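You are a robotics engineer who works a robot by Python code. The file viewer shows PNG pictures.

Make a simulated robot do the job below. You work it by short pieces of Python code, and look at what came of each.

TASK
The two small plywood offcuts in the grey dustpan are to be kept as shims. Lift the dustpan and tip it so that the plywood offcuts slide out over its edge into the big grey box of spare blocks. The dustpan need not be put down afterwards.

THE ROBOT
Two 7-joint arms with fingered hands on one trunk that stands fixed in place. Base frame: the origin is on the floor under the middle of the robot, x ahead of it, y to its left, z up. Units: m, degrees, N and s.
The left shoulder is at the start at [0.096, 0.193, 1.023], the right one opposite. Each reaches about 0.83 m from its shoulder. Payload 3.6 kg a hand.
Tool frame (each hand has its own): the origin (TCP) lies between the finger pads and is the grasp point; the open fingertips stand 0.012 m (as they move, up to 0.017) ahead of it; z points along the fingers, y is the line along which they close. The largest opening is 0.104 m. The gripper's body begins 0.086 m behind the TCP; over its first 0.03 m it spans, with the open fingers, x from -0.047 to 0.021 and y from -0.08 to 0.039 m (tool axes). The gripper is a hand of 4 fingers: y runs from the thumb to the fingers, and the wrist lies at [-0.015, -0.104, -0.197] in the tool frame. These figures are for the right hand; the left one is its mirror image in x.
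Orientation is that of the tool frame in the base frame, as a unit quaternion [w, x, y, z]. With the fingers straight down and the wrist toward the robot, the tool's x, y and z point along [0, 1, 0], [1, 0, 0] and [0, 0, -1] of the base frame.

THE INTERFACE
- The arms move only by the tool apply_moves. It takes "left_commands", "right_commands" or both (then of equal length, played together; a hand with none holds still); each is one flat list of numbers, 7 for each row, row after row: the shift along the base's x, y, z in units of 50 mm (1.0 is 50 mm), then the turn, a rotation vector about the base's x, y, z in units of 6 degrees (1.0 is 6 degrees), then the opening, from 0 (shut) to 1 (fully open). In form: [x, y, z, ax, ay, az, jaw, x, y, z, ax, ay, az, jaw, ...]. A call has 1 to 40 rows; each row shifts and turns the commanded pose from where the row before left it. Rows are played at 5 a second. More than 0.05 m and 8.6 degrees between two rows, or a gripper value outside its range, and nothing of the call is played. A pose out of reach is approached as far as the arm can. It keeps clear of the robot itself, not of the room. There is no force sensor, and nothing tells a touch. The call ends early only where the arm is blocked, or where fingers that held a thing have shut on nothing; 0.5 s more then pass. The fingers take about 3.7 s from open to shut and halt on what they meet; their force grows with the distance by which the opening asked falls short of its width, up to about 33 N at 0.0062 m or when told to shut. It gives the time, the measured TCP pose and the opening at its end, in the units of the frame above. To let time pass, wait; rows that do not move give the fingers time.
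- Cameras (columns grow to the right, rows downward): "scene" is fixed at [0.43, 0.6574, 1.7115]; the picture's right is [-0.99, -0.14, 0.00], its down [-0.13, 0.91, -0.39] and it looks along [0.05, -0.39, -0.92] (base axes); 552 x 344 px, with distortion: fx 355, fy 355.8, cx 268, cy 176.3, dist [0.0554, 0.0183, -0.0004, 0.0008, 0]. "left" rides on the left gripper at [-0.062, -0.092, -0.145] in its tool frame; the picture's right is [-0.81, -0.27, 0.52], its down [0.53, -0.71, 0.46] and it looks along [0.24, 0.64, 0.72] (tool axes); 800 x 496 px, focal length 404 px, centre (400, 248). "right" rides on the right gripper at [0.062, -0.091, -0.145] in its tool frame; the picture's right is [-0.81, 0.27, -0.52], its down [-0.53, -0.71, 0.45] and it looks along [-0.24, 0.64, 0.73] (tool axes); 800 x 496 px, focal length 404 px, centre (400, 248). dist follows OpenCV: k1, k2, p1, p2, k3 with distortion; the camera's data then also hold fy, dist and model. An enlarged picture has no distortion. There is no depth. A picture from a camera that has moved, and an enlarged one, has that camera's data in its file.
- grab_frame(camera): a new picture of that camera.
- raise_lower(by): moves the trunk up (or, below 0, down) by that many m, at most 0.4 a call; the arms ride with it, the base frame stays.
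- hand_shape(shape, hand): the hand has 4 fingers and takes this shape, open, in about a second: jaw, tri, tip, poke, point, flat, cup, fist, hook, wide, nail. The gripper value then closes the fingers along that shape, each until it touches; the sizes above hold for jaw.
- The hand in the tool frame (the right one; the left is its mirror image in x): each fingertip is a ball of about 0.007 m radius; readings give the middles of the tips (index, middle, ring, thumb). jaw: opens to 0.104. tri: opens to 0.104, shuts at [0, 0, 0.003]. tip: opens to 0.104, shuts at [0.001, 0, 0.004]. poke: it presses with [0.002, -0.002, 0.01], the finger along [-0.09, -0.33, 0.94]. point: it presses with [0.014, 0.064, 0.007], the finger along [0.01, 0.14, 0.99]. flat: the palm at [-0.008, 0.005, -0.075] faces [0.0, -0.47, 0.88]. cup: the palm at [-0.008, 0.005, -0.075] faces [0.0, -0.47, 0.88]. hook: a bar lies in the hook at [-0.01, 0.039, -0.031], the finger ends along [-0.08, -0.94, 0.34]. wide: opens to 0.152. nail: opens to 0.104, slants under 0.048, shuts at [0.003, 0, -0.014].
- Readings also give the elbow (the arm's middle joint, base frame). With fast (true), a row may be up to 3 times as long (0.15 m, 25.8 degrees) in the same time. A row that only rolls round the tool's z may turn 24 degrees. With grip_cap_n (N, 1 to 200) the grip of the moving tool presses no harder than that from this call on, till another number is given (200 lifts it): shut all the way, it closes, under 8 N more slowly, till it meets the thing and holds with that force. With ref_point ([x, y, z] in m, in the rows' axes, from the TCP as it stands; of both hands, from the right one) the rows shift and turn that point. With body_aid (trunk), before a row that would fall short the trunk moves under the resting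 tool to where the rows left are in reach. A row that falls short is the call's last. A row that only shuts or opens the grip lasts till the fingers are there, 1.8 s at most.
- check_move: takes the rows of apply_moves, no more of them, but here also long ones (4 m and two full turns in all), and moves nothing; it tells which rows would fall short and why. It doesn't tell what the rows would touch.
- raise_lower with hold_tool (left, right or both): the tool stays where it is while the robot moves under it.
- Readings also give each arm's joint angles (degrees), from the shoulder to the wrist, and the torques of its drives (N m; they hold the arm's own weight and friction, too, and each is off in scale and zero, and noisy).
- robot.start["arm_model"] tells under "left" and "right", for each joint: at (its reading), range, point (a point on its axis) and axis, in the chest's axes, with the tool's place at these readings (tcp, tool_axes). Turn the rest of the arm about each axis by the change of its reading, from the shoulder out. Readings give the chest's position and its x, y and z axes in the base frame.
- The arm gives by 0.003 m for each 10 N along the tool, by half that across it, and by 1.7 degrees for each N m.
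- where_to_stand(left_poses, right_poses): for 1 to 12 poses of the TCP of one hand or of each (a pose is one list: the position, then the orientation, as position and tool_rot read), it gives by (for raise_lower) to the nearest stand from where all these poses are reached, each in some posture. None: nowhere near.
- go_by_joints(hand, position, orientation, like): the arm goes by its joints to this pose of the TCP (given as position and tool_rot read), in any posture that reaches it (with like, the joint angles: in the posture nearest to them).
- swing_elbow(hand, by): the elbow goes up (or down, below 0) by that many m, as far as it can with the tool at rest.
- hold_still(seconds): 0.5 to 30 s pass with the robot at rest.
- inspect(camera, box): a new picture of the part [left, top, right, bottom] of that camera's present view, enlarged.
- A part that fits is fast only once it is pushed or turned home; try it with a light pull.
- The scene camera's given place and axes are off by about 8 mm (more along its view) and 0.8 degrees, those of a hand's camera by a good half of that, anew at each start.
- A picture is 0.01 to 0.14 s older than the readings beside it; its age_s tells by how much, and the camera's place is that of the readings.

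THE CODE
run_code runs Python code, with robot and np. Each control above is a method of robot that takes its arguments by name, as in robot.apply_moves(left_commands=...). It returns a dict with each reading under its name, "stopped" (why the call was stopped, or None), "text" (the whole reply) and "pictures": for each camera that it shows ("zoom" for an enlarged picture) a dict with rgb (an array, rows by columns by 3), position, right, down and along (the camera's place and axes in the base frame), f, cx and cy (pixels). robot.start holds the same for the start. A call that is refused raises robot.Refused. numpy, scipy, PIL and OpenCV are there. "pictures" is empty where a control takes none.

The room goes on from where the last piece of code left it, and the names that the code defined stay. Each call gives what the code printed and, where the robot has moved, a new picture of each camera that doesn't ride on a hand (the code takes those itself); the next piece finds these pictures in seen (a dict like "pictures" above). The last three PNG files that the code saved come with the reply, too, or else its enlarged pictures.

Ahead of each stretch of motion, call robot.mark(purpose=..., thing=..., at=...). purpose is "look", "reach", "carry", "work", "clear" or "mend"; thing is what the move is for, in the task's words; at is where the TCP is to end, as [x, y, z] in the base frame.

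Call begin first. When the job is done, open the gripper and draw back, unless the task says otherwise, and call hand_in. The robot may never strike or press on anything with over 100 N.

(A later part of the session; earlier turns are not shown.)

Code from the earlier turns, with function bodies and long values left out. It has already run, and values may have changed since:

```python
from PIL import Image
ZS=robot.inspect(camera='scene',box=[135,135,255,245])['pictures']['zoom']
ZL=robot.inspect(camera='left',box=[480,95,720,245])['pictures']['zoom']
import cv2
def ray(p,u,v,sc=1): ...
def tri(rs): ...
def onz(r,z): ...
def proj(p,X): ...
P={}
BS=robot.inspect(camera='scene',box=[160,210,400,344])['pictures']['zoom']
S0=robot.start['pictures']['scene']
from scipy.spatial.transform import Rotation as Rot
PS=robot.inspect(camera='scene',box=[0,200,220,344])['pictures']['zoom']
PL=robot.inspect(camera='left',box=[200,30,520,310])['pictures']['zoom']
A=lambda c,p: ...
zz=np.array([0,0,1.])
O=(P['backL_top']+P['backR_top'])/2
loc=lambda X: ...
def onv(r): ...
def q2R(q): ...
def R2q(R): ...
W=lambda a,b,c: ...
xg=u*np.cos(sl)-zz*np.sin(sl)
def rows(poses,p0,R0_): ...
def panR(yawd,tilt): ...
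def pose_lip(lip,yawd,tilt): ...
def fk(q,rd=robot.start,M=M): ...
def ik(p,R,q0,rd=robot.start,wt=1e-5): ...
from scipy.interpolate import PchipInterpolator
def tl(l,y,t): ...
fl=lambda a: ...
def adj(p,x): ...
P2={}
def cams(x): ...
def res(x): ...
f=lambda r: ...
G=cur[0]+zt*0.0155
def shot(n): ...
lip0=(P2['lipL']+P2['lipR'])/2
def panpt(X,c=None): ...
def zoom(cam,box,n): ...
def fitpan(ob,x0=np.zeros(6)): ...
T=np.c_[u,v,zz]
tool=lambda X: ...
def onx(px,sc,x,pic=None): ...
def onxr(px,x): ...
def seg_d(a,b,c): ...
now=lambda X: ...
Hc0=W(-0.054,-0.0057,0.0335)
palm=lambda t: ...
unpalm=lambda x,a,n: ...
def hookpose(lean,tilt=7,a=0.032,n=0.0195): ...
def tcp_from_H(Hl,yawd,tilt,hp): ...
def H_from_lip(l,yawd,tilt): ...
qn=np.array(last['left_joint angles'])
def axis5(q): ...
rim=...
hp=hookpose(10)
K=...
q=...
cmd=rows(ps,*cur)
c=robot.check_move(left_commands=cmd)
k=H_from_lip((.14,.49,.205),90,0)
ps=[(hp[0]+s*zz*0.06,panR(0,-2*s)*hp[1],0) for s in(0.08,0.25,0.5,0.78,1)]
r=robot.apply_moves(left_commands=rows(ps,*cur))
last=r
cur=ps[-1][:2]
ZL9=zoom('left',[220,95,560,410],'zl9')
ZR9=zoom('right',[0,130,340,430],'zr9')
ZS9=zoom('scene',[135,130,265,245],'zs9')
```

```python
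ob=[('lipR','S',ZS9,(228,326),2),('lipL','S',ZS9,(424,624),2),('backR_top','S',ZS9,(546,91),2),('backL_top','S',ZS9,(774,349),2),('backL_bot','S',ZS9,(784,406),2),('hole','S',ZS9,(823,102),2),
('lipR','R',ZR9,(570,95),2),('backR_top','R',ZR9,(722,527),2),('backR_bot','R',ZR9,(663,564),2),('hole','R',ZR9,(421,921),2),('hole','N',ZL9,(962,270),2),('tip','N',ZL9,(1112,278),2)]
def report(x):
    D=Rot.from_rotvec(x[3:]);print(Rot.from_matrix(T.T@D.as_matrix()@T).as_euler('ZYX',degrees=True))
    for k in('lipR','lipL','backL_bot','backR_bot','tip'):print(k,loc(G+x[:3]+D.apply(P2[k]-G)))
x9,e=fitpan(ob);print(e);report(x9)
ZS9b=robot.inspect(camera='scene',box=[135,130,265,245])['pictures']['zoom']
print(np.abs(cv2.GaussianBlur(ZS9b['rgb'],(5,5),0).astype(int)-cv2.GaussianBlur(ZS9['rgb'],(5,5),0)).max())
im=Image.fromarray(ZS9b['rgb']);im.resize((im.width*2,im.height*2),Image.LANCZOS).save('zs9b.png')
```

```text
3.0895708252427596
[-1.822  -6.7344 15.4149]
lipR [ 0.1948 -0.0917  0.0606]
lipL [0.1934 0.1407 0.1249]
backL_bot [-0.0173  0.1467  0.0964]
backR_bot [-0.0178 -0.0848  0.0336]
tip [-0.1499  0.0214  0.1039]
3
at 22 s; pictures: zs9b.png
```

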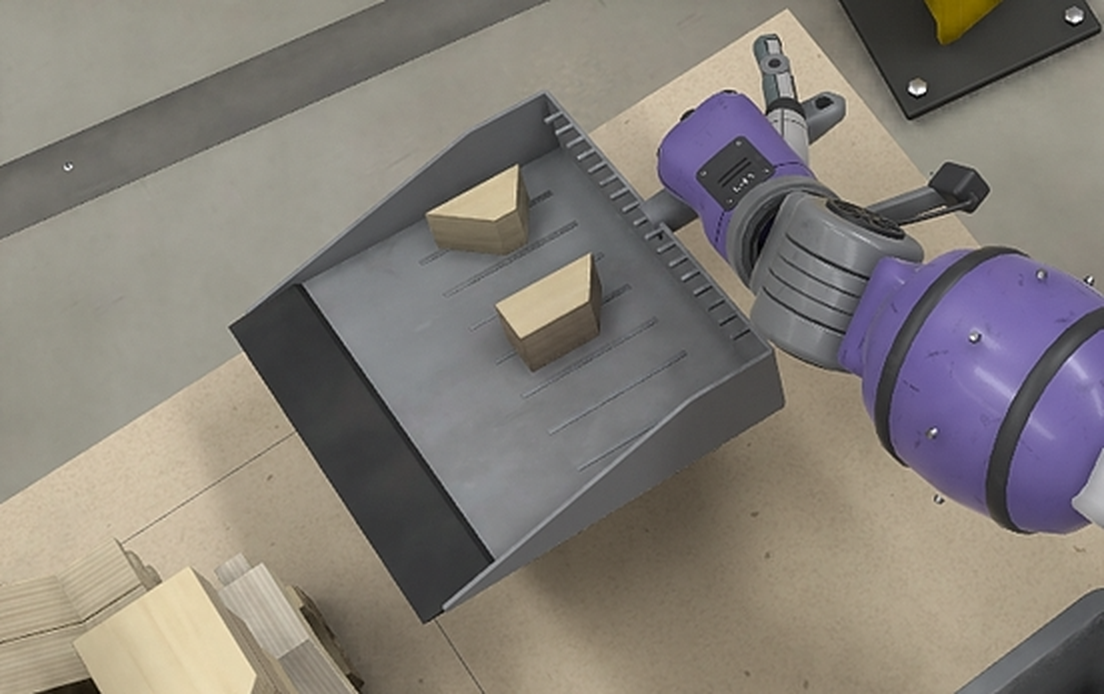

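```python
from scipy.interpolate import CubicSpline
def setgrip(x):
    global gD,gH,gcur
    gD=Rot.from_rotvec(x[3:]);gH=G+x[:3]+gD.apply(Hc0-G);gcur=cur
    return [*loc(gH),*Rot.from_matrix(T.T@gD.as_matrix()@T).as_euler('ZYX',degrees=True)]
Dof=lambda e:Rot.from_matrix(T@Rot.from_euler('ZYX',e,degrees=True).as_matrix()@T.T)
def tcp(k):
    E=Dof(k[3:])*gD.inv();return W(*k[:3])+E.apply(gcur[0]-gH),E*gcur[1]
def klip(l,e): return [*loc(W(*l)+Dof(e).apply(Hc0-lip0)),*e]
k0=setgrip(x9);print(np.round(k0,3))
kend=klip((.14,.485,.213),(90,-5,0));print(np.round(kend,3))
keys=np.array([k0,[-0.085,0.022,0.175,1,-7,8],[-0.072,0.055,0.238,18,-7,1],[-0.015,0.125,0.258,48,-6,0],[0.065,0.185,0.252,75,-6,0],kend])
sp=PchipInterpolator([0,.17,.37,.6,.81,1],keys)
def ease(n,r=0.22):
    t=(np.arange(n)+.5)/n;w=np.minimum(1,np.minimum(t,1-t)/r);return np.cumsum(w)/w.sum()
pan0=[W(a,b_-0.006,-0.0135) for a in np.linspace(0,.215,15) for b_ in np.linspace(-.12,.12,13)]
rimall=np.array(rim+[W(a,.347,.163) for a in np.linspace(-.06,.3,60)]+[W(.297,b_,.163) for b_ in np.linspace(.34,.63,50)])
pile=np.array([P['p%d'%i] for i in range(1,9)])
def audit(ks):
    q=np.array(last['left_joint angles'])
    for k in ks:
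        c=W(*k[:3])+Dof(k[3:]).apply(np.array(pan0)-Hc0);q,e=ik(*tcp(k),q);a,d=axis5(q)
        l=np.array([loc(x) for x in c]);i=l[:,0].argmax()
        print(np.round(k,2),'rim %.3f pile %.3f'%(np.linalg.norm(c[:,None]-rimall,axis=2).min(),np.linalg.norm(c[:,None]-pile,axis=2).min()),'far',l[i].round(2),'arm %.3f'%min(np.linalg.norm(a+d*s-rimall,axis=1).min() for s in(.03,.06,.09,.12)),q.round(0))
ks=sp(ease(22));audit(ks)
ps=[(*tcp(k),0) for k in ks];cmd=rows(ps,*cur);a=np.array(cmd).reshape(-1,7);print(np.linalg.norm(a[:,:3],axis=1).max()*.05,np.linalg.norm(a[:,3:6],axis=1).max()*6)
tk=[klip((.14,.485,.165),(90,10,0)),klip((.14,.485,.125),(90,24,0)),klip((.14,.48,.095),(90,36,0)),klip((.14,.48,.09),(90,50,0))]
print(robot.check_move(left_commands=rows(ps+[(*tcp(k),0) for k in tk],*cur))['text'])
```

```text
[-0.079  0.021  0.106 -1.822 -6.734 15.415]
[ 0.14   0.212  0.237 90.    -5.     0.   ]
[-0.08  0.02  0.11 -1.82 -6.75 15.13] rim 0.190 pile 0.046 far [ 0.19 -0.09  0.06] arm 0.108 [ 85.  41. -68.  72.  93. -32. -28.]
[-0.08  0.02  0.12 -1.75 -6.79 14.28] rim 0.189 pile 0.048 far [0.19 0.14 0.13] arm 0.111 [ 85.  42. -67.  74.  93. -32. -27.]
[-0.08  0.02  0.13 -1.47 -6.86 12.9 ] rim 0.186 pile 0.052 far [ 0.19 -0.09  0.09] arm 0.116 [ 85.  43. -67.  77.  93. -31. -26.]
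[-0.08  0.02  0.15 -0.78 -6.93 11.03] rim 0.183 pile 0.061 far [ 0.19 -0.09  0.11] arm 0.123 [ 85.  45. -67.  80.  92. -30. -23.]
[-0.08  0.02  0.17  0.48 -6.99  8.77] rim 0.178 pile 0.073 far [ 0.19 -0.09  0.14] arm 0.132 [ 86.  47. -66.  84.  90. -28. -19.]
[-0.08  0.02  0.19  2.73 -7.    6.38] rim 0.168 pile 0.086 far [ 0.2  -0.08  0.16] arm 0.141 [ 86.  49. -66.  88.  86. -26. -13.]
[-0.08  0.03  0.21  7.34 -7.    3.85] rim 0.144 pile 0.076 far [ 0.21 -0.05  0.19] arm 0.149 [ 84.  52. -63.  94.  75. -24.   1.]
[-0.08  0.05  0.23 13.28 -7.    1.8 ] rim 0.116 pile 0.063 far [ 0.22 -0.01  0.21] arm 0.152 [ 79.  54. -56. 100.  60. -26.  16.]
[-0.07  0.06  0.24 19.42 -6.99  0.9 ] rim 0.092 pile 0.045 far [0.23 0.04 0.22] arm 0.152 [ 72.  55. -48. 104.  47. -30.  29.]
[-0.06  0.07  0.25 26.42 -6.77  0.5 ] rim 0.075 pile 0.017 far [0.24 0.09 0.23] arm 0.151 [ 67.  55. -41. 108.  36. -35.  39.]
[-0.05  0.09  0.25 34.3  -6.4   0.21] rim 0.069 pile 0.011 far [0.25 0.15 0.24] arm 0.151 [ 62.  55. -35. 111.  28. -40.  48.]
[-0.03  0.11  0.26 42.41 -6.09  0.04] rim 0.066 pile 0.043 far [0.25 0.21 0.24] arm 0.150 [ 58.  55. -30. 113.  21. -45.  55.]
[-0.01  0.13  0.26 50.17 -6.    0.  ] rim 0.064 pile 0.071 far [0.26 0.26 0.24] arm 0.148 [ 55.  54. -26. 113.  15. -50.  60.]
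[ 0.01  0.15  0.26 58.18 -6.    0.  ] rim 0.061 pile 0.087 far [0.26 0.32 0.24] arm 0.145 [ 54.  53. -24. 113.  10. -55.  65.]
[ 0.03  0.17  0.26 66.08 -6.    0.  ] rim 0.058 pile 0.090 far [0.25 0.37 0.24] arm 0.140 [ 54.  51. -22. 111.   6. -59.  68.]
[ 0.06  0.18  0.25 73.08 -6.    0.  ] rim 0.055 pile 0.086 far [0.25 0.41 0.23] arm 0.135 [ 55.  50. -21. 107.   3. -63.  71.]
[ 0.08  0.19  0.25 78.73 -5.94  0.  ] rim 0.051 pile 0.091 far [0.25 0.44 0.23] arm 0.130 [ 56.  48. -20. 103.   0. -64.  72.]
[ 0.1   0.2   0.25 83.4  -5.69  0.  ] rim 0.047 pile 0.102 far [0.25 0.46 0.23] arm 0.125 [ 58.  47. -20.  99.  -2. -65.  74.]
[ 0.12  0.21  0.24 86.58 -5.41  0.  ] rim 0.043 pile 0.112 far [0.25 0.47 0.22] arm 0.121 [ 60.  45. -20.  94.  -3. -65.  75.]
[ 0.13  0.21  0.24 88.58 -5.19  0.  ] rim 0.040 pile 0.106 far [0.26 0.48 0.22] arm 0.119 [ 61.  44. -20.  91.  -4. -64.  75.]
[ 0.14  0.21  0.24 89.66 -5.05  0.  ] rim 0.038 pile 0.101 far [0.26 0.48 0.21] arm 0.117 [ 62.  44. -20.  89.  -5. -64.  75.]
[ 0.14  0.21  0.24 90.   -5.    0.  ] rim 0.037 pile 0.100 far [0.26 0.3  0.2 ] arm 0.117 [ 63.  44. -20.  89.  -5. -64.  75.]
0.032895772155858746 8.098943742667188
every row is in reach
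left fingertips at the last pose, as now bent (base frame): [[0.562, 0.527, 0.876], [0.551, 0.531, 0.862], [0.541, 0.534, 0.848], [0.587, 0.562, 0.925]]
at 22 s; pictures: scene
```

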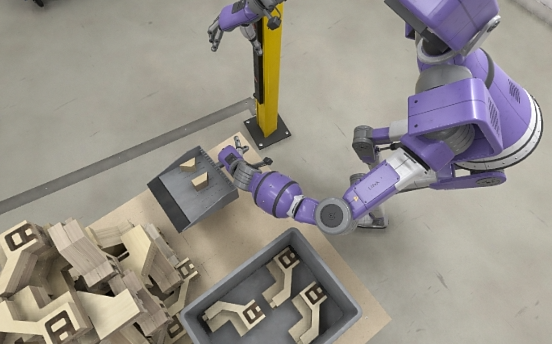

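```python
pile=np.array([tri([ray(A('S',PS),*a,2),ray(A('L',PL),*b_,2)])[0] for a,b_ in(((680,120),(1025,406)),((731,207),(979,513)),((417,176),(695,232)),((304,248),(615,242)),((777,178),(1142,571)),((790,448),(937,791)),((587,177),(935,410)),((562,343),(703,474)),((759,232),(1033,578)),((740,117),(1175,499)))])
print([loc(p).round(3) for p in pile])
pile=np.vstack([pile,(pile[0]+pile[1])/2])
keys=np.array([k0,[-0.095,0.025,0.175,2,-7,8],[-0.105,0.06,0.245,20,-7,1],[-0.07,0.135,0.268,50,-6,0],[0.035,0.195,0.258,77,-6,0],kend])
sp=PchipInterpolator([0,.15,.34,.57,.80,1],keys)
ks=sp(ease(24));audit(ks)
ps=[(*tcp(k),0) for k in ks];cmd=rows(ps,*cur);a=np.array(cmd).reshape(-1,7);print(np.linalg.norm(a[:,:3],axis=1).max()*.05,np.linalg.norm(a[:,3:6],axis=1).max()*6)
print(robot.check_move(left_commands=rows(ps+[(*tcp(k),0) for k in tk],*cur))['text'])
```

```text
[array([0.258, 0.089, 0.226]), array([0.261, 0.149, 0.223]), array([0.351, 0.103, 0.374]), array([0.406, 0.103, 0.376]), array([0.244, 0.105, 0.105]), array([0.321, 0.249, 0.103]), array([0.316, 0.087, 0.226]), array([0.348, 0.191, 0.313]), array([0.263, 0.149, 0.165]), array([0.243, 0.055, 0.102])]
[-0.08  0.02  0.11 -1.82 -6.75 15.14] rim 0.190 pile 0.050 far [ 0.19 -0.09  0.06] arm 0.108 [ 85.  41. -68.  72.  93. -32. -28.]
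[-0.08  0.02  0.12 -1.72 -6.79 14.31] rim 0.189 pile 0.053 far [ 0.19 -0.09  0.07] arm 0.111 [ 85.  42. -68.  74.  93. -31. -27.]
[-0.08  0.02  0.13 -1.36 -6.85 12.98] rim 0.186 pile 0.059 far [ 0.19 -0.09  0.09] arm 0.115 [ 85.  43. -67.  77.  92. -31. -25.]
[-0.09  0.02  0.15 -0.48 -6.93 11.18] rim 0.181 pile 0.068 far [ 0.19 -0.09  0.11] arm 0.122 [ 85.  45. -67.  81.  90. -29. -21.]
[-0.09  0.02  0.17  1.09 -6.99  9.03] rim 0.173 pile 0.083 far [ 0.18 -0.08  0.13] arm 0.130 [ 85.  48. -67.  86.  85. -27. -14.]
[-0.1   0.03  0.19  3.59 -7.    6.67] rim 0.160 pile 0.098 far [ 0.18 -0.07  0.16] arm 0.140 [ 85.  50. -65.  92.  78. -26.  -5.]
[-0.1   0.04  0.21  8.12 -7.    4.2 ] rim 0.138 pile 0.095 far [ 0.19 -0.04  0.19] arm 0.147 [ 80.  52. -60.  99.  64. -27.  10.]
[-0.1   0.05  0.23 13.93 -7.    2.11] rim 0.113 pile 0.090 far [ 0.19 -0.    0.21] arm 0.150 [ 74.  54. -51. 106.  49. -30.  25.]
[-0.1   0.06  0.24 19.99 -7.    1.  ] rim 0.093 pile 0.079 far [0.19 0.04 0.23] arm 0.151 [ 67.  54. -44. 112.  37. -36.  36.]
[-0.1   0.07  0.25 26.34 -6.86  0.61] rim 0.080 pile 0.064 far [0.2  0.09 0.24] arm 0.154 [ 62.  54. -38. 117.  28. -41.  45.]
[-0.1   0.09  0.26 33.44 -6.55  0.31] rim 0.077 pile 0.067 far [0.2  0.14 0.24] arm 0.157 [ 58.  54. -33. 121.  21. -47.  53.]
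[-0.09  0.11  0.27 40.79 -6.22  0.1 ] rim 0.075 pile 0.083 far [0.2  0.2  0.25] arm 0.160 [ 54.  54. -29. 124.  15. -53.  59.]
[-0.07  0.13  0.27 47.91 -6.01  0.01] rim 0.074 pile 0.118 far [0.2  0.25 0.25] arm 0.161 [ 51.  53. -26. 126.  10. -58.  64.]
[-0.06  0.15  0.27 54.64 -6.    0.  ] rim 0.072 pile 0.141 far [0.2  0.3  0.25] arm 0.160 [ 49.  53. -24. 126.   7. -62.  68.]
[-0.04  0.16  0.27 61.52 -6.    0.  ] rim 0.069 pile 0.149 far [0.2  0.34 0.25] arm 0.157 [ 48.  52. -22. 124.   4. -66.  71.]
[-0.01  0.18  0.26 68.13 -6.    0.  ] rim 0.065 pile 0.142 far [0.2  0.39 0.24] arm 0.152 [ 48.  52. -20. 121.   2. -68.  73.]
[ 0.02  0.19  0.26 73.97 -6.    0.  ] rim 0.061 pile 0.128 far [0.21 0.42 0.24] arm 0.145 [ 50.  51. -19. 117.   0. -69.  74.]
[ 0.04  0.2   0.26 78.66 -5.98  0.  ] rim 0.057 pile 0.120 far [0.22 0.44 0.24] arm 0.138 [ 52.  49. -19. 112.  -1. -70.  75.]
[ 0.07  0.2   0.25 82.74 -5.82  0.  ] rim 0.053 pile 0.117 far [0.23 0.46 0.23] arm 0.131 [ 54.  48. -19. 106.  -2. -69.  75.]
[ 0.1   0.21  0.25 85.8  -5.57  0.  ] rim 0.047 pile 0.118 far [0.24 0.47 0.23] arm 0.125 [ 57.  47. -19. 100.  -3. -68.  75.]
[ 0.11  0.21  0.24 87.85 -5.33  0.  ] rim 0.043 pile 0.120 far [0.25 0.48 0.22] arm 0.121 [ 59.  45. -19.  96.  -4. -66.  76.]
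[ 0.13  0.21  0.24 89.12 -5.15  0.  ] rim 0.040 pile 0.120 far [0.25 0.48 0.22] arm 0.119 [ 61.  44. -20.  92.  -4. -65.  76.]
[ 0.14  0.21  0.24 89.79 -5.04  0.  ] rim 0.038 pile 0.114 far [0.26 0.48 0.21] arm 0.118 [ 62.  44. -20.  89.  -5. -64.  76.]
[ 0.14  0.21  0.24 90.   -5.    0.  ] rim 0.037 pile 0.112 far [0.26 0.3  0.2 ] arm 0.117 [ 63.  44. -20.  89.  -5. -64.  76.]
0.03402575209000298 7.336807192872213
every row is in reach
left fingertips at the last pose, as now bent (base frame): [[0.562, 0.527, 0.876], [0.551, 0.53, 0.862], [0.541, 0.534, 0.848], [0.587, 0.562, 0.925]]
at 22 s; pictures: scene
```

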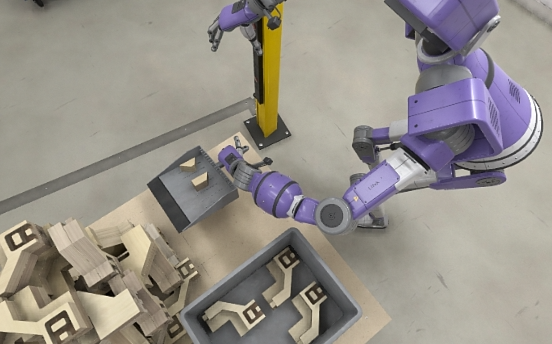

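```python
robot.mark(purpose='carry',thing='grey dustpan with the plywood offcuts, to above the big grey box',at=fl(ps[-1][0]))
r=robot.apply_moves(left_commands=cmd);last=r;cur=ps[-1][:2];print(r['text'][:450],r['stopped'],cur[0])
L10=shot('l10');ZS10=zoom('scene',[130,180,380,344],'zs10')
for k in('lipR','lipL','backR_top','backL_top'):print(k,proj(A('S',ZS10),W(*kend[:3])+Dof(kend[3:]).apply(P2[k]-Hc0))*2+.5)
```

```text
clock: 27.4
left_position: [0.6629, 0.4526, 0.732]
left_tool_rot: [0.184, 0.34, 0.907, 0.164]
left_grip_width: 0.002
left_shape: hook
left_fingertips: [[-0.0067, -0.0067, -0.0448], [0.0096, -0.0091, -0.0509], [0.0275, -0.0107, -0.0575], [-0.0511, 0.0492, -0.0433]]
left_joint angles: [65.2, 47.8, -27.0, 88.5, -2.8, -63.6, 81.4]
left_joint torques: [13.99, 8.37, 7.0, 4.23, -1.4, 0.37, -0.32]
left_elbow: [0.222, 0.414, 0.8438]
right_position: [0.601 None [0.6622 0.4541 0.7328]
lipR [415.411  738.0091]
lipL [744.3267 464.7811]
backR_top [200.3982 415.9192]
backL_top [528.4544 176.7861]
at 27 s; pictures: scene, l10.png, zs10.png
```

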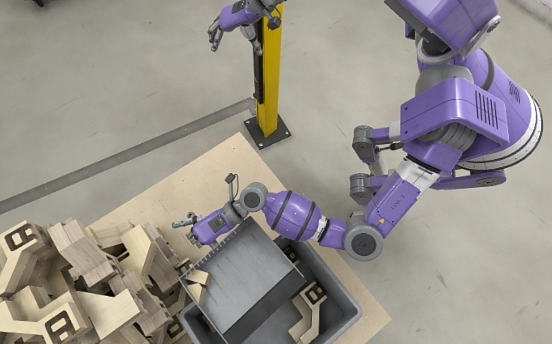

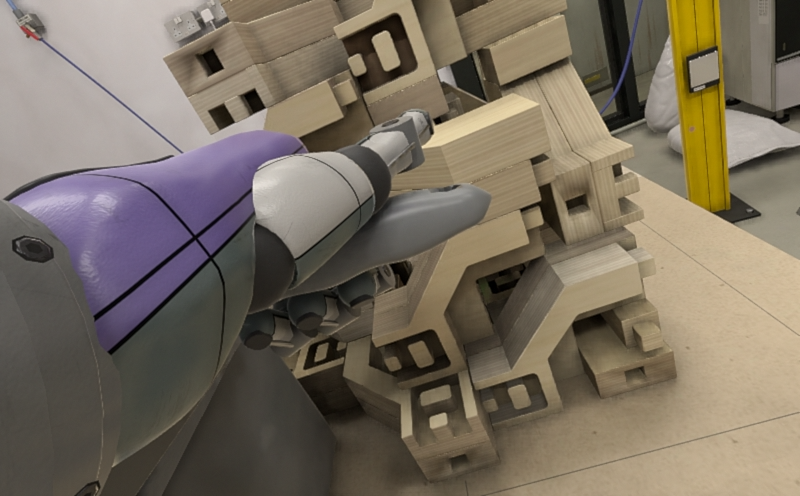

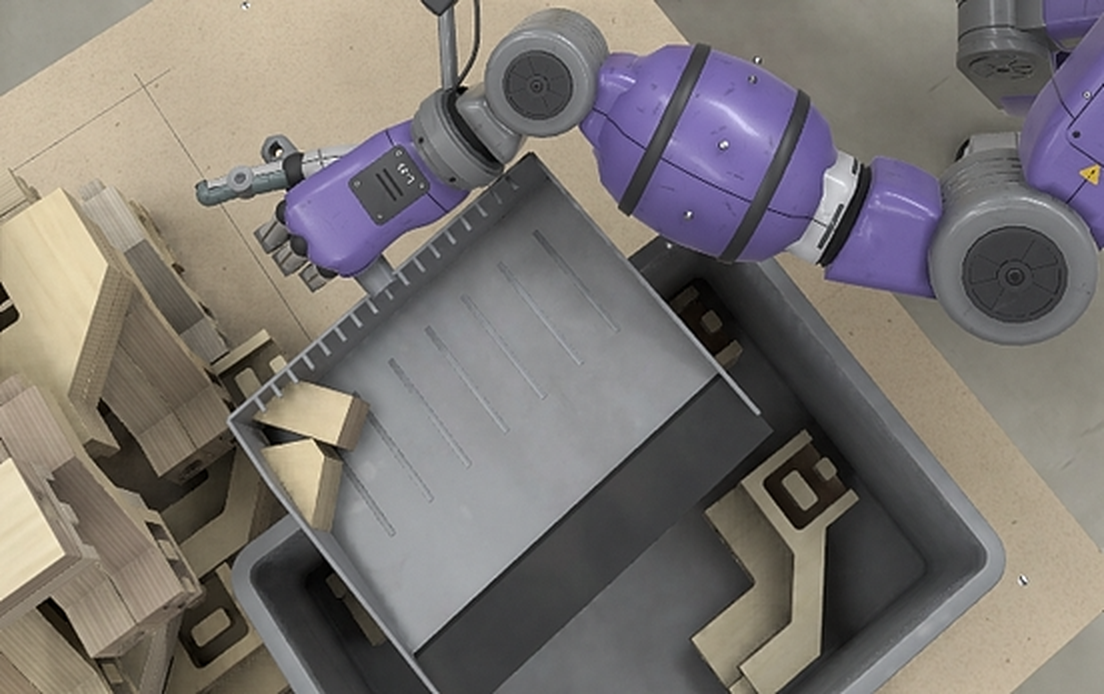

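```python
# more model points from the first pictures
for k,(a,b_) in {'rubL':((515,611),(210,860)),'rubR':((291,290),(406,252))}.items():
    P2[k],e=tri([ray(A('S',ZS),*a,2),ray(A('L',ZL),*b_,2)]);print(k,loc(P2[k]),e)
ob=[('lipL','S',ZS10,(772,431),2),('backR_top','S',ZS10,(228,420),2),('backL_top','S',ZS10,(531,150),2),('hole','S',ZS10,(276,150),2),('rubR','S',ZS10,(414,654),2),
('tip','N',L10,(490,195),1),('hole','N',L10,(446,188),1)]
x0=np.r_[W(*kend[:3])-G,Dof(kend[3:]).as_rotvec()]
x10,e=fitpan(ob,x0);print(e);report(x10)
for t in last['left_fingertips']:print(palm(np.array(t)))
pt=np.array(last['left_position']);Rt=q2R(last['left_tool_rot'])
for du in(-.04,0,.04):print('handle',palm(tool(G+x10[:3]+Rot.from_rotvec(x10[3:]).apply(Hc0+xg*du-G))))
ZS10b=zoom('scene',[160,195,320,344],'zs10b');ZL10=zoom('left',[140,95,560,496],'zl10')
```

```text
rubL [ 0.1699  0.1089 -0.009 ] [0.0011 0.0011]
rubR [ 0.171  -0.1248 -0.0103] [0. 0.]
2.4168314317630575
[92.0074 -7.349   8.8686]
lipR [0.2359 0.4935 0.2082]
lipL [-0.0018  0.4792  0.2457]
backL_bot [0.0067 0.2689 0.215 ]
backR_bot [0.2434 0.2813 0.1789]
tip [0.1372 0.1428 0.2357]
[-0.0067  0.0039  0.0321]
[ 0.0096 -0.0011  0.0279]
[ 0.0275 -0.0056  0.0228]
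[-0.0511  0.0539  0.0071]
handle [-0.0355  0.002   0.0223]
handle [ 0.0031 -0.0002  0.0118]
handle [ 0.0416 -0.0024  0.0014]
at 27 s; pictures: zs10b.png, zl10.png
```

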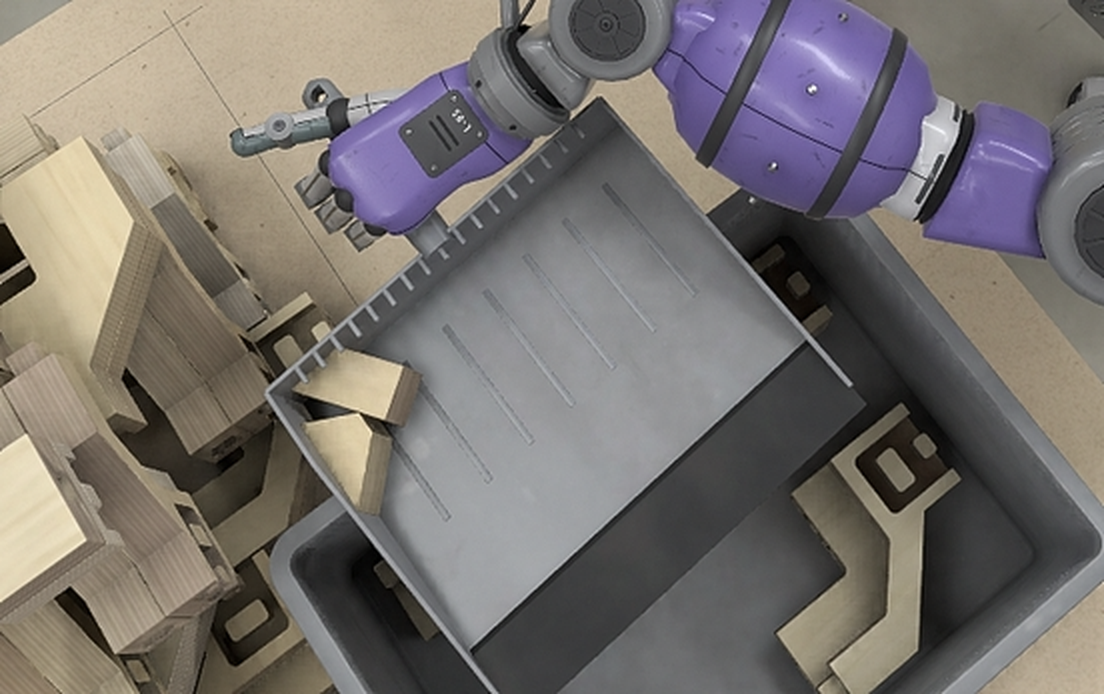

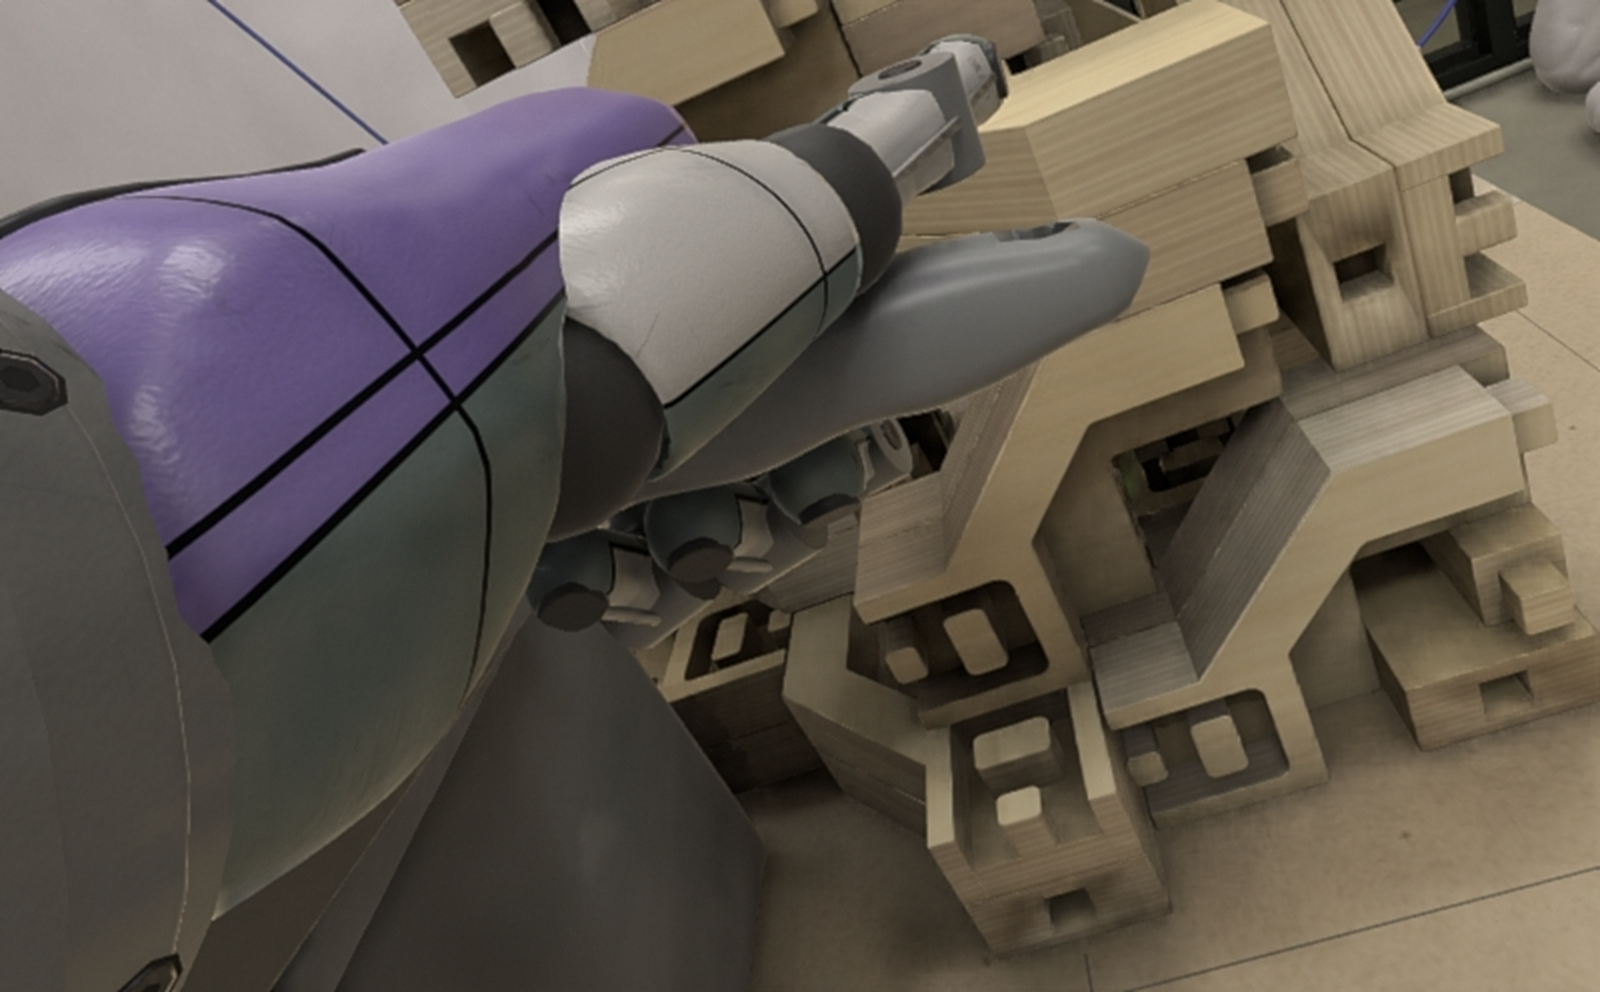

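```python
k0=setgrip(x10)
keys=np.array([k0,klip((.116,.482,.197),(91.5,4,1.5)),klip((.115,.478,.163),(91,15,-2)),klip((.115,.475,.137),(90,25,-3)),klip((.115,.475,.113),(90,36,-3))])
sp=PchipInterpolator([0,.24,.48,.73,1],keys);ks=sp(ease(16,.18));audit(ks[::3])
ps=[(*tcp(k),0) for k in ks];cmd=rows(ps,*cur)
c=robot.check_move(left_commands=cmd);print(c['text'])
ok=min(np.linalg.norm((W(*k[:3])+Dof(k[3:]).apply(np.array(pan0)-Hc0))[:,None]-rimall,axis=2).min() for k in ks)>0.018
if ok and 'short' not in c['text']:
    robot.mark(purpose='work',thing='tip the dustpan so the plywood offcuts slide into the big grey box',at=fl(ps[-1][0]))
    r=robot.apply_moves(left_commands=cmd);last=r;cur=ps[-1][:2];print(r['text'][:450],r['stopped'],cur[0])
    L11=shot('l11');ZS11=zoom('scene',[130,180,380,344],'zs11')
```

```text
[ 0.13  0.21  0.24 91.98 -6.71  8.36] rim 0.026 pile 0.116 far [0.24 0.28 0.18] arm 0.128 [ 65.  48. -27.  89.  -3. -64.  82.]
[ 0.13  0.22  0.26 91.59  1.91  2.5 ] rim 0.040 pile 0.125 far [0.24 0.27 0.21] arm 0.123 [ 60.  49. -23.  93. -10. -59.  91.]
[ 0.12  0.23  0.27 91.14 12.53 -1.51] rim 0.033 pile 0.125 far [0.24 0.27 0.22] arm 0.117 [ 54.  48. -17.  97. -16. -54. 101.]
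[ 0.11  0.24  0.29 90.18 21.93 -2.88] rim 0.025 pile 0.132 far [0.24 0.28 0.23] arm 0.118 [ 48.  48. -10. 101. -18. -49. 109.]
[ 0.11  0.27  0.3  90.   31.12 -3.  ] rim 0.026 pile 0.148 far [0.23 0.35 0.21] arm 0.120 [ 42.  48.  -2. 103. -18. -45. 115.]
[ 0.11  0.28  0.31 90.   36.   -3.  ] rim 0.029 pile 0.159 far [0.23 0.33 0.23] arm 0.122 [ 38.  47.   3. 105. -18. -42. 119.]
every row is in reach
left fingertips at the last pose, as now bent (base frame): [[0.585, 0.467, 0.856], [0.573, 0.474, 0.844], [0.56, 0.48, 0.832], [0.615, 0.496, 0.914]]
clock: 31.0
left_position: [0.6238, 0.4735, 0.8337]
left_tool_rot: [0.529, 0.219, 0.813, 0.106]
left_grip_width: 0.0019
left_shape: hook
left_fingertips: [[-0.0066, -0.0086, -0.0448], [0.0096, -0.0091, -0.0509], [0.0274, -0.0116, -0.0592], [-0.0511, 0.0492, -0.0433]]
left_joint angles: [38.0, 50.6, 0.5, 104.7, -18.4, -43.0, 123.1]
left_joint torques: [9.76, 11.53, 7.14, 5.17, -1.17, 0.46, -0.12]
left_elbow: [0.1319, 0.4353, 0.823]
right_position: None [0.6249 0.4742 0.8348]
at 31 s; pictures: scene, l11.png, zs11.png
```

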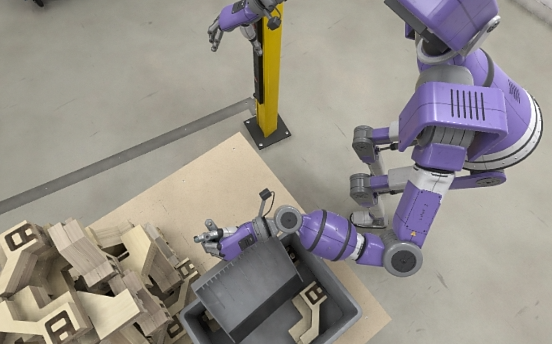

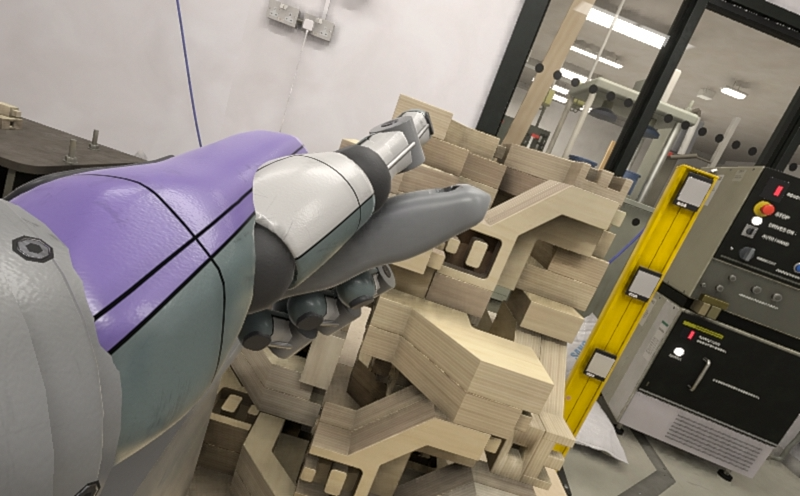

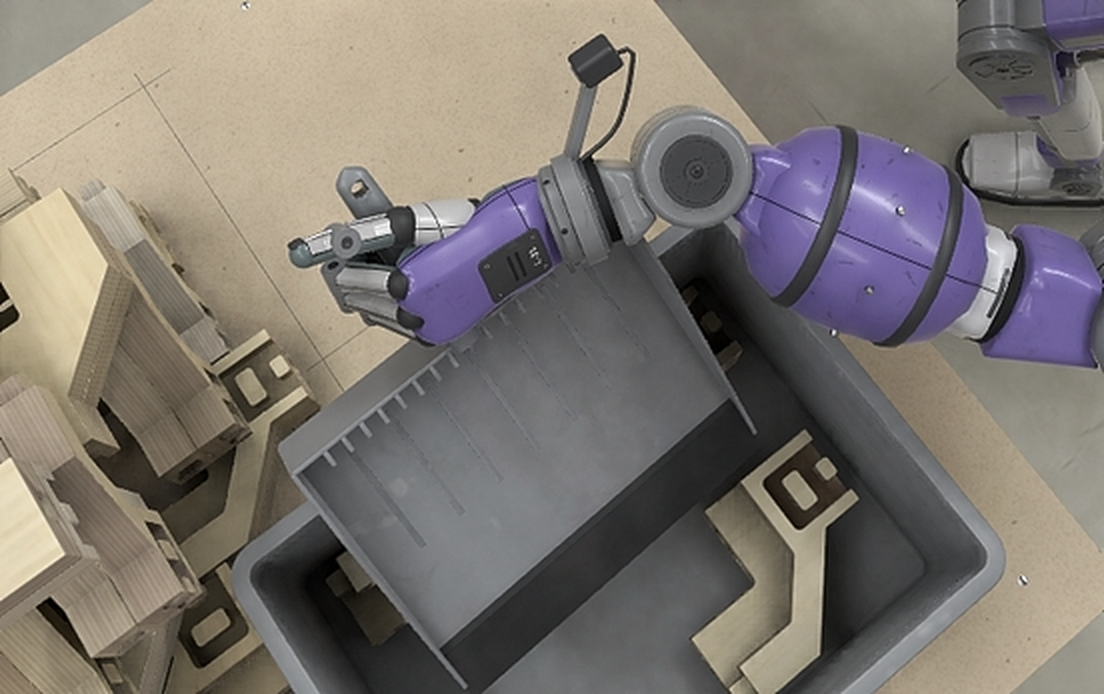

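```python
ob=[('backR_top','S',ZS11,(293,476),2),('backR_bot','S',ZS11,(279,444),2),('hole','S',ZS11,(357,186),2),('rubR','S',ZS11,(441,649),2),('rubL','S',ZS11,(729,399),2),('tip','N',L11,(490,195),1),('hole','N',L11,(446,188),1)]
x11,e=fitpan(ob,np.r_[W(*ks[-1][:3])-G,Dof(ks[-1][3:]).as_rotvec()]);print(e);report(x11)
print('scene edge on the box floor',[loc(onz(ray(A('S',S0),c,343),0.54)).round(2) for c in(215,250,290)])
k0=np.array(setgrip(x11));print(k0)
pt=np.array(last['left_position']);Rt=q2R(last['left_tool_rot'])
cp=tool(L11['position']);cB=Rt.inv().apply(np.array([L11['right'],L11['down'],L11['along']]))
mask=np.zeros((496,800),np.uint8);cv2.fillPoly(mask,[np.array([(0,190),(260,120),(420,100),(500,195),(480,230),(400,270),(395,305),(290,365),(240,360),(200,496),(0,496)])],1)
tg=np.array([W(a,b_,0.0) for a in(.1,.15,.2,.24,.275) for b_ in(.5,.53,.56,.59)])
def vis(k):
    p,R=tcp(k);o=p+R.apply(cp);B=R.apply(cB);q=(tg-o)@B.T
    px=(400+404*q[:,0]/q[:,2]);py=(248+404*q[:,1]/q[:,2])
    ok=(q[:,2]>0)&(px>0)&(px<799)&(py>0)&(py<490)
    ok&=mask[np.clip(py,0,495).astype(int),np.clip(px,0,799).astype(int)]==0
    Di=Dof(k[3:]).inv();ol=loc(Di.apply(o-W(*k[:3]))+Hc0);tl_=(Di.apply(tg-W(*k[:3]))+Hc0-O)@T
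    s=(-.0135-ol[2])/(tl_[:,2]-ol[2]);h=ol+(tl_-ol)*s[:,None];ok&=~((h[:,0]>-.01)&(h[:,0]<.4)&(abs(h[:,1])<.16))
    ol=loc(o);tl_=(tg-O)@T;s=(.163-ol[2])/(tl_[:,2]-ol[2]);h=ol+(tl_-ol)*s[:,None];ok&=(h[:,0]>-.07)&(h[:,1]>.35)
    return ok.mean()
import itertools
out=[]
for a,b_,h,y,t in itertools.product((-.05,0,.04,.08,.12),(.28,.32,.36,.4,.44),(.3,.34,.38,.42),(90,100,110,120,130),(-10,0,10,20)):
    k=np.array([a,b_,h,y,t,0.])
    if h-0.05-0.27*max(0,np.sin(np.radians(t)))<0.22: continue
    f_=vis(k)
    if f_>=0.9: out.append((np.linalg.norm(k[:3]-k0[:3])+0.002*abs(y-90)+0.0007*abs(t),f_,k))
out.sort(key=lambda o:o[0])
for o in out[:10]:
    q,e=ik(*tcp(o[2]),np.array(last['left_joint angles']));print(round(o[0],3),o[1],o[2],q.round(0),round(e,4))
```

```text
2.358578552360015
[91.8054 33.7969 -0.3633]
lipR [0.2275 0.4886 0.1205]
lipL [-0.0135  0.4796  0.1205]
backL_bot [-0.0062  0.3012  0.2361]
backR_bot [0.2335 0.3095 0.2382]
tip [0.1145 0.2313 0.3539]
scene edge on the box floor [array([ 0.29,  0.44, -0.01]), array([ 0.21,  0.5 , -0.01]), array([ 0.11,  0.58, -0.01])]
[ 0.1128  0.2864  0.3097 91.8054 33.7969 -0.3633]
0.198 0.9 [  0.     0.32   0.3  130.     0.     0.  ] [  45.   40.  -12.  121.  -36. -108.   92.] 0.0
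0.204 0.9 [  0.     0.28   0.34 130.    10.     0.  ] [  54.   33.  -14.  120.  -43. -107.   91.] 0.0
0.226 0.9 [ -0.05   0.28   0.34 120.     0.     0.  ] [  49.   38.  -18.  133.  -37. -113.   82.] 0.0
0.227 1.0 [ -0.05   0.32   0.3  120.     0.     0.  ] [  35.   43.  -12.  134.  -35. -107.   92.] 0.0
0.233 0.95 [ -0.05   0.28   0.34 120.    10.     0.  ] [  46.   35.  -14.  133.  -41. -106.   90.] 0.0
0.234 1.0 [ -0.05   0.32   0.3  120.   -10.     0.  ] [  39.   46.  -15.  134.  -31. -113.   85.] 0.0
0.236 0.9 [ -0.05   0.32   0.34 120.    10.     0.  ] [  37.   42.   -8.  138.  -35. -106.   94.] 0.0
0.239 1.0 [ -0.05   0.36   0.3  120.     0.     0.  ] [  24.   48.   -3.  138.  -30. -104.   97.] 0.0
0.246 1.0 [ -0.05   0.28   0.34 130.     0.     0.  ] [  52.   28.  -16.  128.  -50. -115.   76.] 0.0
0.246 1.0 [ -0.05   0.36   0.3  120.   -10.     0.  ] [  28.   54.   -7.  138.  -24. -111.   92.] 0.0
at 31 s; pictures: none, as the robot has not moved
```

```python
panall=np.array(pan0+[W(a,b_-0.006,0.032) for a in np.linspace(0,.1,6) for b_ in(-.12,.12)])
def armclear(k,q):
    c=W(*k[:3])+Dof(k[3:]).apply(panall-Hc0);a,d=axis5(q)
    return min(np.linalg.norm(c-(a+d*s),axis=1).min()-rr for s,rr in((-.09,.06),(-.04,.045),(0,.04),(.04,.05),(.07,.058),(.1,.058),(.13,.055)))
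qn=np.array(last['left_joint angles']);print('now',armclear(k0,qn))
out=[]
for a,b_,h,y,t,ro in itertools.product((0,.04,.08,.11),(.28,.32,.36,.4),(.3,.34,.38),(90,100,110),(-40,-30,-20,-10,0),(0,10,20)):
    k=np.array([a,b_,h,y,t,ro*1.]);f_=vis(k)
    if f_>=0.85: out.append((np.linalg.norm(k[:3]-k0[:3])+0.002*abs(y-90)+0.002*abs(t)+0.002*ro,f_,k))
out.sort(key=lambda o:o[0]);n=0
for o in out[:150]:
    q,e=ik(*tcp(o[2]),qn);cl=armclear(o[2],q)
    if cl>0.03 and e<1e-3:
        print(round(o[0],3),o[1],o[2],q.round(0),round(cl,3));n+=1
        if n>12:break
for k in([.11,.27,.3,90,0,0],[.11,.25,.3,80,0,0]):
    q,e=ik(*tcp(np.array(k)),qn);print(k,q.round(0),armclear(np.array(k),q))
```

```text
now 0.03788246202890449
0.22 0.9 [  0.    0.4   0.3  90.  -10.   20. ] [ 44. 117. -46. 133.  12. -51. 138.] 0.038
[0.11, 0.27, 0.3, 90, 0, 0] [ 47.  61. -14. 106.  -7. -57.  95.] 0.017380552993033142
[0.11, 0.25, 0.3, 80, 0, 0] [ 49.  64. -18. 104.  -3. -45.  94.] 0.028613752540851668
at 31 s; pictures: none, as the robot has not moved
```

```python
tg=np.array([W(a,b_,0.0) for a in(.13,.17,.21,.25) for b_ in(.53,.56,.59)])
def follow(k,n=5):
    q=qn;cl=1
    for s in np.arange(1,n+1)/n:
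        kk=k0+(k-k0)*s;q,e=ik(*tcp(kk),q);cl=min(cl,armclear(kk,q))
    return q,e,cl
out=[]
for a,b_,h,y,t,ro in itertools.product((0.02,.05,.08,.11,.14),(.36,.4,.44,.48,.52),(.3,.34,.38),(80,90,100,110),(-10,0,10,20),(0,10,20)):
    if h-0.05-0.27*max(0,np.sin(np.radians(t)))-.12*np.sin(np.radians(ro))<0.21: continue
    k=np.array([a,b_,h,y,t,ro*1.]);f_=vis(k)
    if f_>=0.9: out.append((np.linalg.norm(k[:3]-k0[:3])+0.001*abs(y-90)+0.001*abs(t)+0.002*ro,f_,k))
out.sort(key=lambda o:o[0]);n=0;print(len(out))
for o in out[:120]:
    q,e,cl=follow(o[2],3)
    if cl>0.022 and e<1e-3:
        print(round(o[0],3),round(o[1],2),o[2],q.round(0),round(cl,3));n+=1
        if n>12:break
```

```text
126
0.257 1.0 [ 0.02  0.48  0.34 90.    0.   20.  ] [-24.  51.  67. 126.  45. -54.  66.] 0.023
0.267 0.92 [ 0.02  0.48  0.34 80.    0.   20.  ] [-34.  52.  72. 122.  58. -42.  52.] 0.035
0.276 0.92 [ 0.02  0.48  0.38 90.   10.   20.  ] [-20.  50.  73. 126.  55. -55.  64.] 0.022
0.277 0.92 [  0.02   0.48   0.34  80.   -10.    20.  ] [-29.  53.  71. 124.  51. -51.  50.] 0.029
0.284 0.92 [ 0.05  0.52  0.34 90.    0.   20.  ] [-29.  52.  71. 117.  53. -46.  57.] 0.031
0.293 1.0 [ 0.02  0.52  0.34 90.    0.   20.  ] [-33.  48.  73. 123.  51. -46.  60.] 0.031
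0.294 1.0 [  0.05   0.52   0.34  90.   -10.    20.  ] [-25.  54.  70. 118.  46. -55.  54.] 0.025
0.301 1.0 [ 0.02  0.52  0.38 90.    0.   20.  ] [-24.  48.  78. 124.  57. -58.  53.] 0.023
0.303 1.0 [ 0.02  0.52  0.34 80.    0.   20.  ] [-41.  49.  77. 118.  68. -36.  43.] 0.038
0.303 1.0 [  0.02   0.52   0.34  90.   -10.    20.  ] [-29.  49.  72. 125.  46. -56.  56.] 0.024
0.304 0.92 [  0.05   0.52   0.34  80.   -10.    20.  ] [-33.  54.  74. 114.  60. -45.  40.] 0.036
0.311 0.92 [ 0.02  0.52  0.38 80.    0.   20.  ] [-28.  48.  81. 119.  71. -51.  38.] 0.032
0.311 1.0 [ 0.02  0.52  0.38 90.   10.   20.  ] [-26.  47.  78. 122.  63. -49.  56.] 0.029
at 31 s; pictures: none, as the robot has not moved
```

```python
kf=np.array([.11,.225,.29,80,0,0.])
sp=PchipInterpolator([0,.5,1],np.array([k0,[.112,.262,.305,87,15,0],kf]));ks=sp(ease(9,.3));audit(ks[::2]);print(follow(kf))
ps=[(*tcp(k),0) for k in ks];cmd=rows(ps,*cur)
c=robot.check_move(left_commands=cmd);print(c['text'])
if follow(kf)[2]>0.015 and 'short' not in c['text']:
    robot.mark(purpose='clear',thing='empty dustpan, out of the big grey box',at=fl(ps[-1][0]))
    r=robot.apply_moves(left_commands=cmd);last=r;cur=ps[-1][:2];print(r['text'][:450],r['stopped'],cur[0])
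    L12=shot('l12');ZS12=zoom('scene',[160,210,400,344],'zs12');ZS13=zoom('scene',[200,290,300,344],'zs13')
```

```text
[ 0.11  0.29  0.31 91.58 32.59 -0.33] rim 0.041 pile 0.164 far [0.23 0.31 0.24] arm 0.129 [ 38.  51.  -0. 105. -18. -43. 122.]
[ 0.11  0.27  0.31 89.52 23.4  -0.1 ] rim 0.058 pile 0.160 far [0.23 0.5  0.16] arm 0.141 [ 41.  56.  -5. 105. -14. -46. 116.]
[ 0.11  0.26  0.3  86.06 12.4   0.  ] rim 0.060 pile 0.147 far [0.25 0.5  0.2 ] arm 0.152 [ 46.  59. -13. 104.  -9. -47. 106.]
[ 0.11  0.23  0.29 81.84  3.18  0.  ] rim 0.076 pile 0.124 far [0.27 0.48 0.23] arm 0.154 [ 52.  60. -20. 102.  -6. -47.  96.]
[ 0.11  0.22  0.29 80.    0.    0.  ] rim 0.080 pile 0.113 far [0.28 0.47 0.24] arm 0.153 [ 54.  60. -22. 101.  -5. -47.  93.]
(array([ 54.5348,  59.9882, -22.8812, 100.8603,  -4.9764, -46.6741,
        93.4374]), np.float64(6.48361799569363e-07), np.float64(0.027296925854102212))
every row is in reach
left fingertips at the last pose, as now bent (base frame): [[0.62, 0.422, 0.824], [0.608, 0.435, 0.821], [0.594, 0.448, 0.82], [0.675, 0.419, 0.87]]
clock: 33.1
left_position: [0.6523, 0.4347, 0.7919]
left_tool_rot: [0.312, 0.426, 0.83, 0.178]
left_grip_width: 0.0019
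left_shape: hook
left_fingertips: [[-0.0066, -0.0086, -0.0448], [0.0096, -0.0091, -0.0509], [0.0274, -0.0116, -0.0592], [-0.0511, 0.0492, -0.0433]]
left_joint angles: [55.0, 60.3, -23.5, 100.5, -4.8, -46.3, 93.7]
left_joint torques: [11.92, 11.08, 8.24, 3.74, -1.14, 0.43, -0.28]
left_elbow: [0.1742, 0.459, 0.876]
right_position:  None [0.6519 0.4342 0.7923]
at 33 s; pictures: scene, l12.png, zs12.png, zs13.png
```

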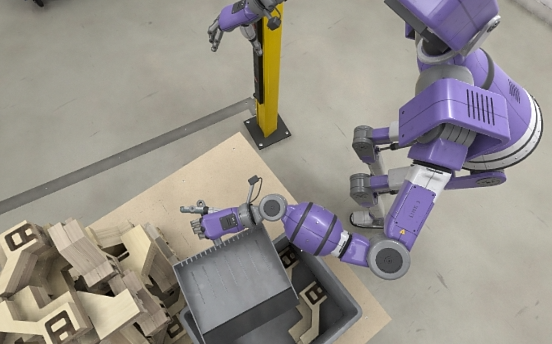

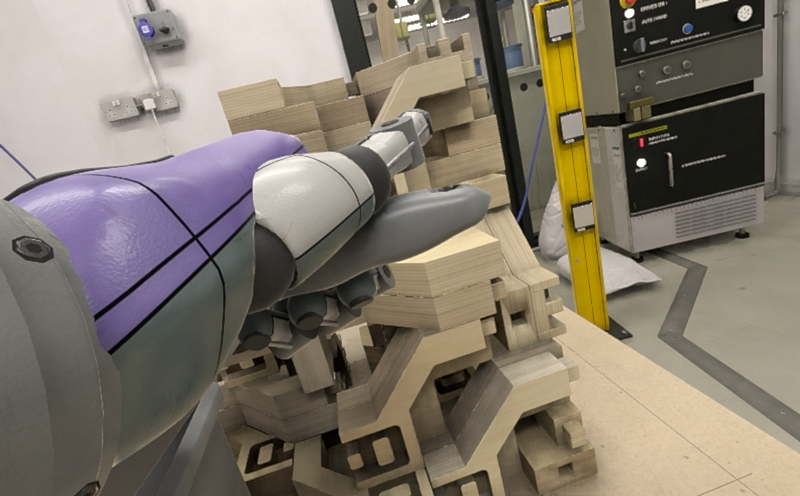

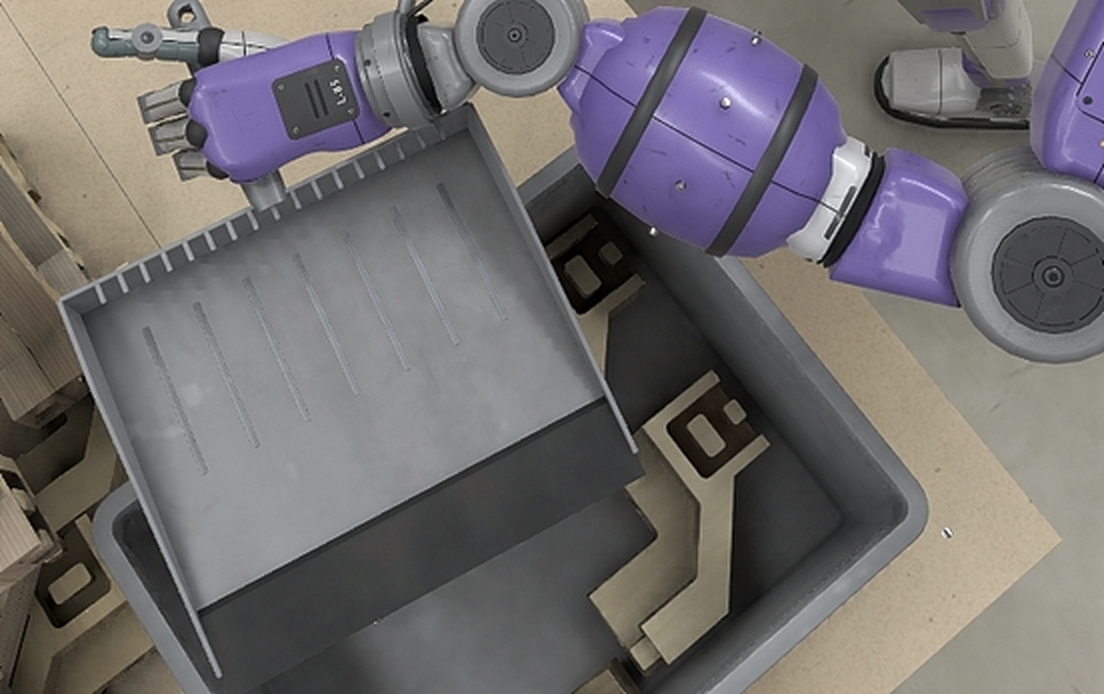

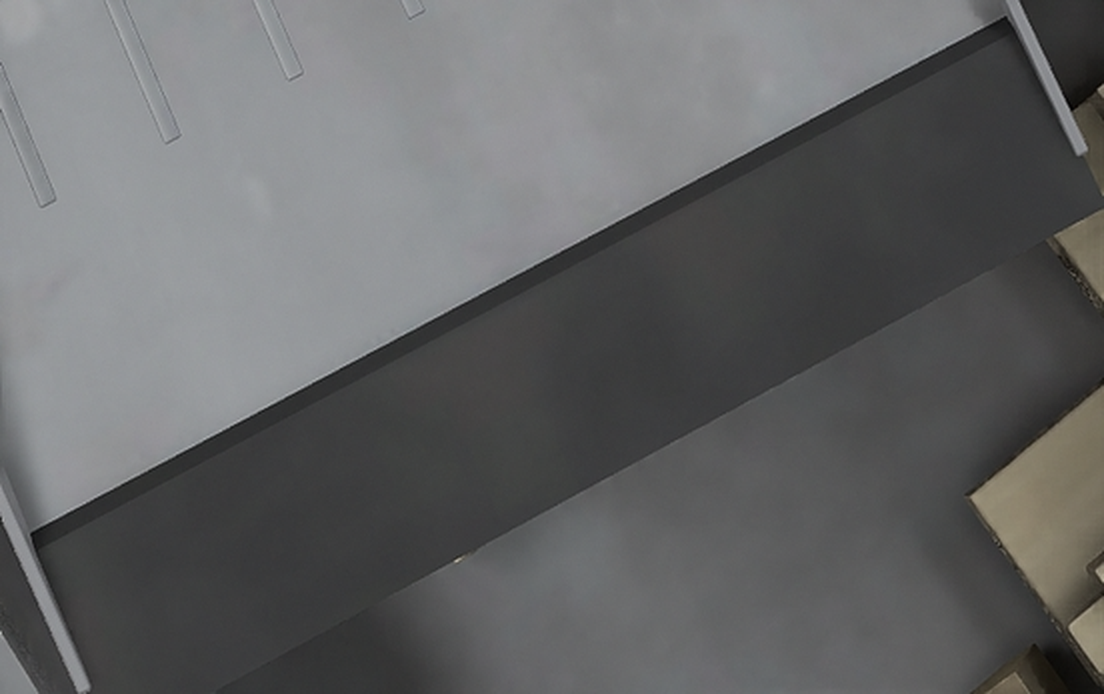

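```python
ZS14=zoom('scene',[262,312,322,344],'zs14')
print(loc(onz(ray(A('S',ZS12),608,668,2),0.555)))
a=np.vstack([BS['rgb'][250:,170:400],ZS12['rgb'][250:,170:400]]);Image.fromarray(a).resize((a.shape[1]*4,a.shape[0]*4),Image.LANCZOS).save('cmp.png')
Sn=robot.grab_frame(camera='scene')['pictures']['scene']
a=np.vstack([S0['rgb'],Sn['rgb']]);Image.fromarray(a).resize((a.shape[1]*2,a.shape[0]*2),Image.LANCZOS).save('cmp2.png')
```

```text
[0.1134 0.5874 0.006 ]
at 33 s; pictures: zs14.png, cmp.png, cmp2.png
```

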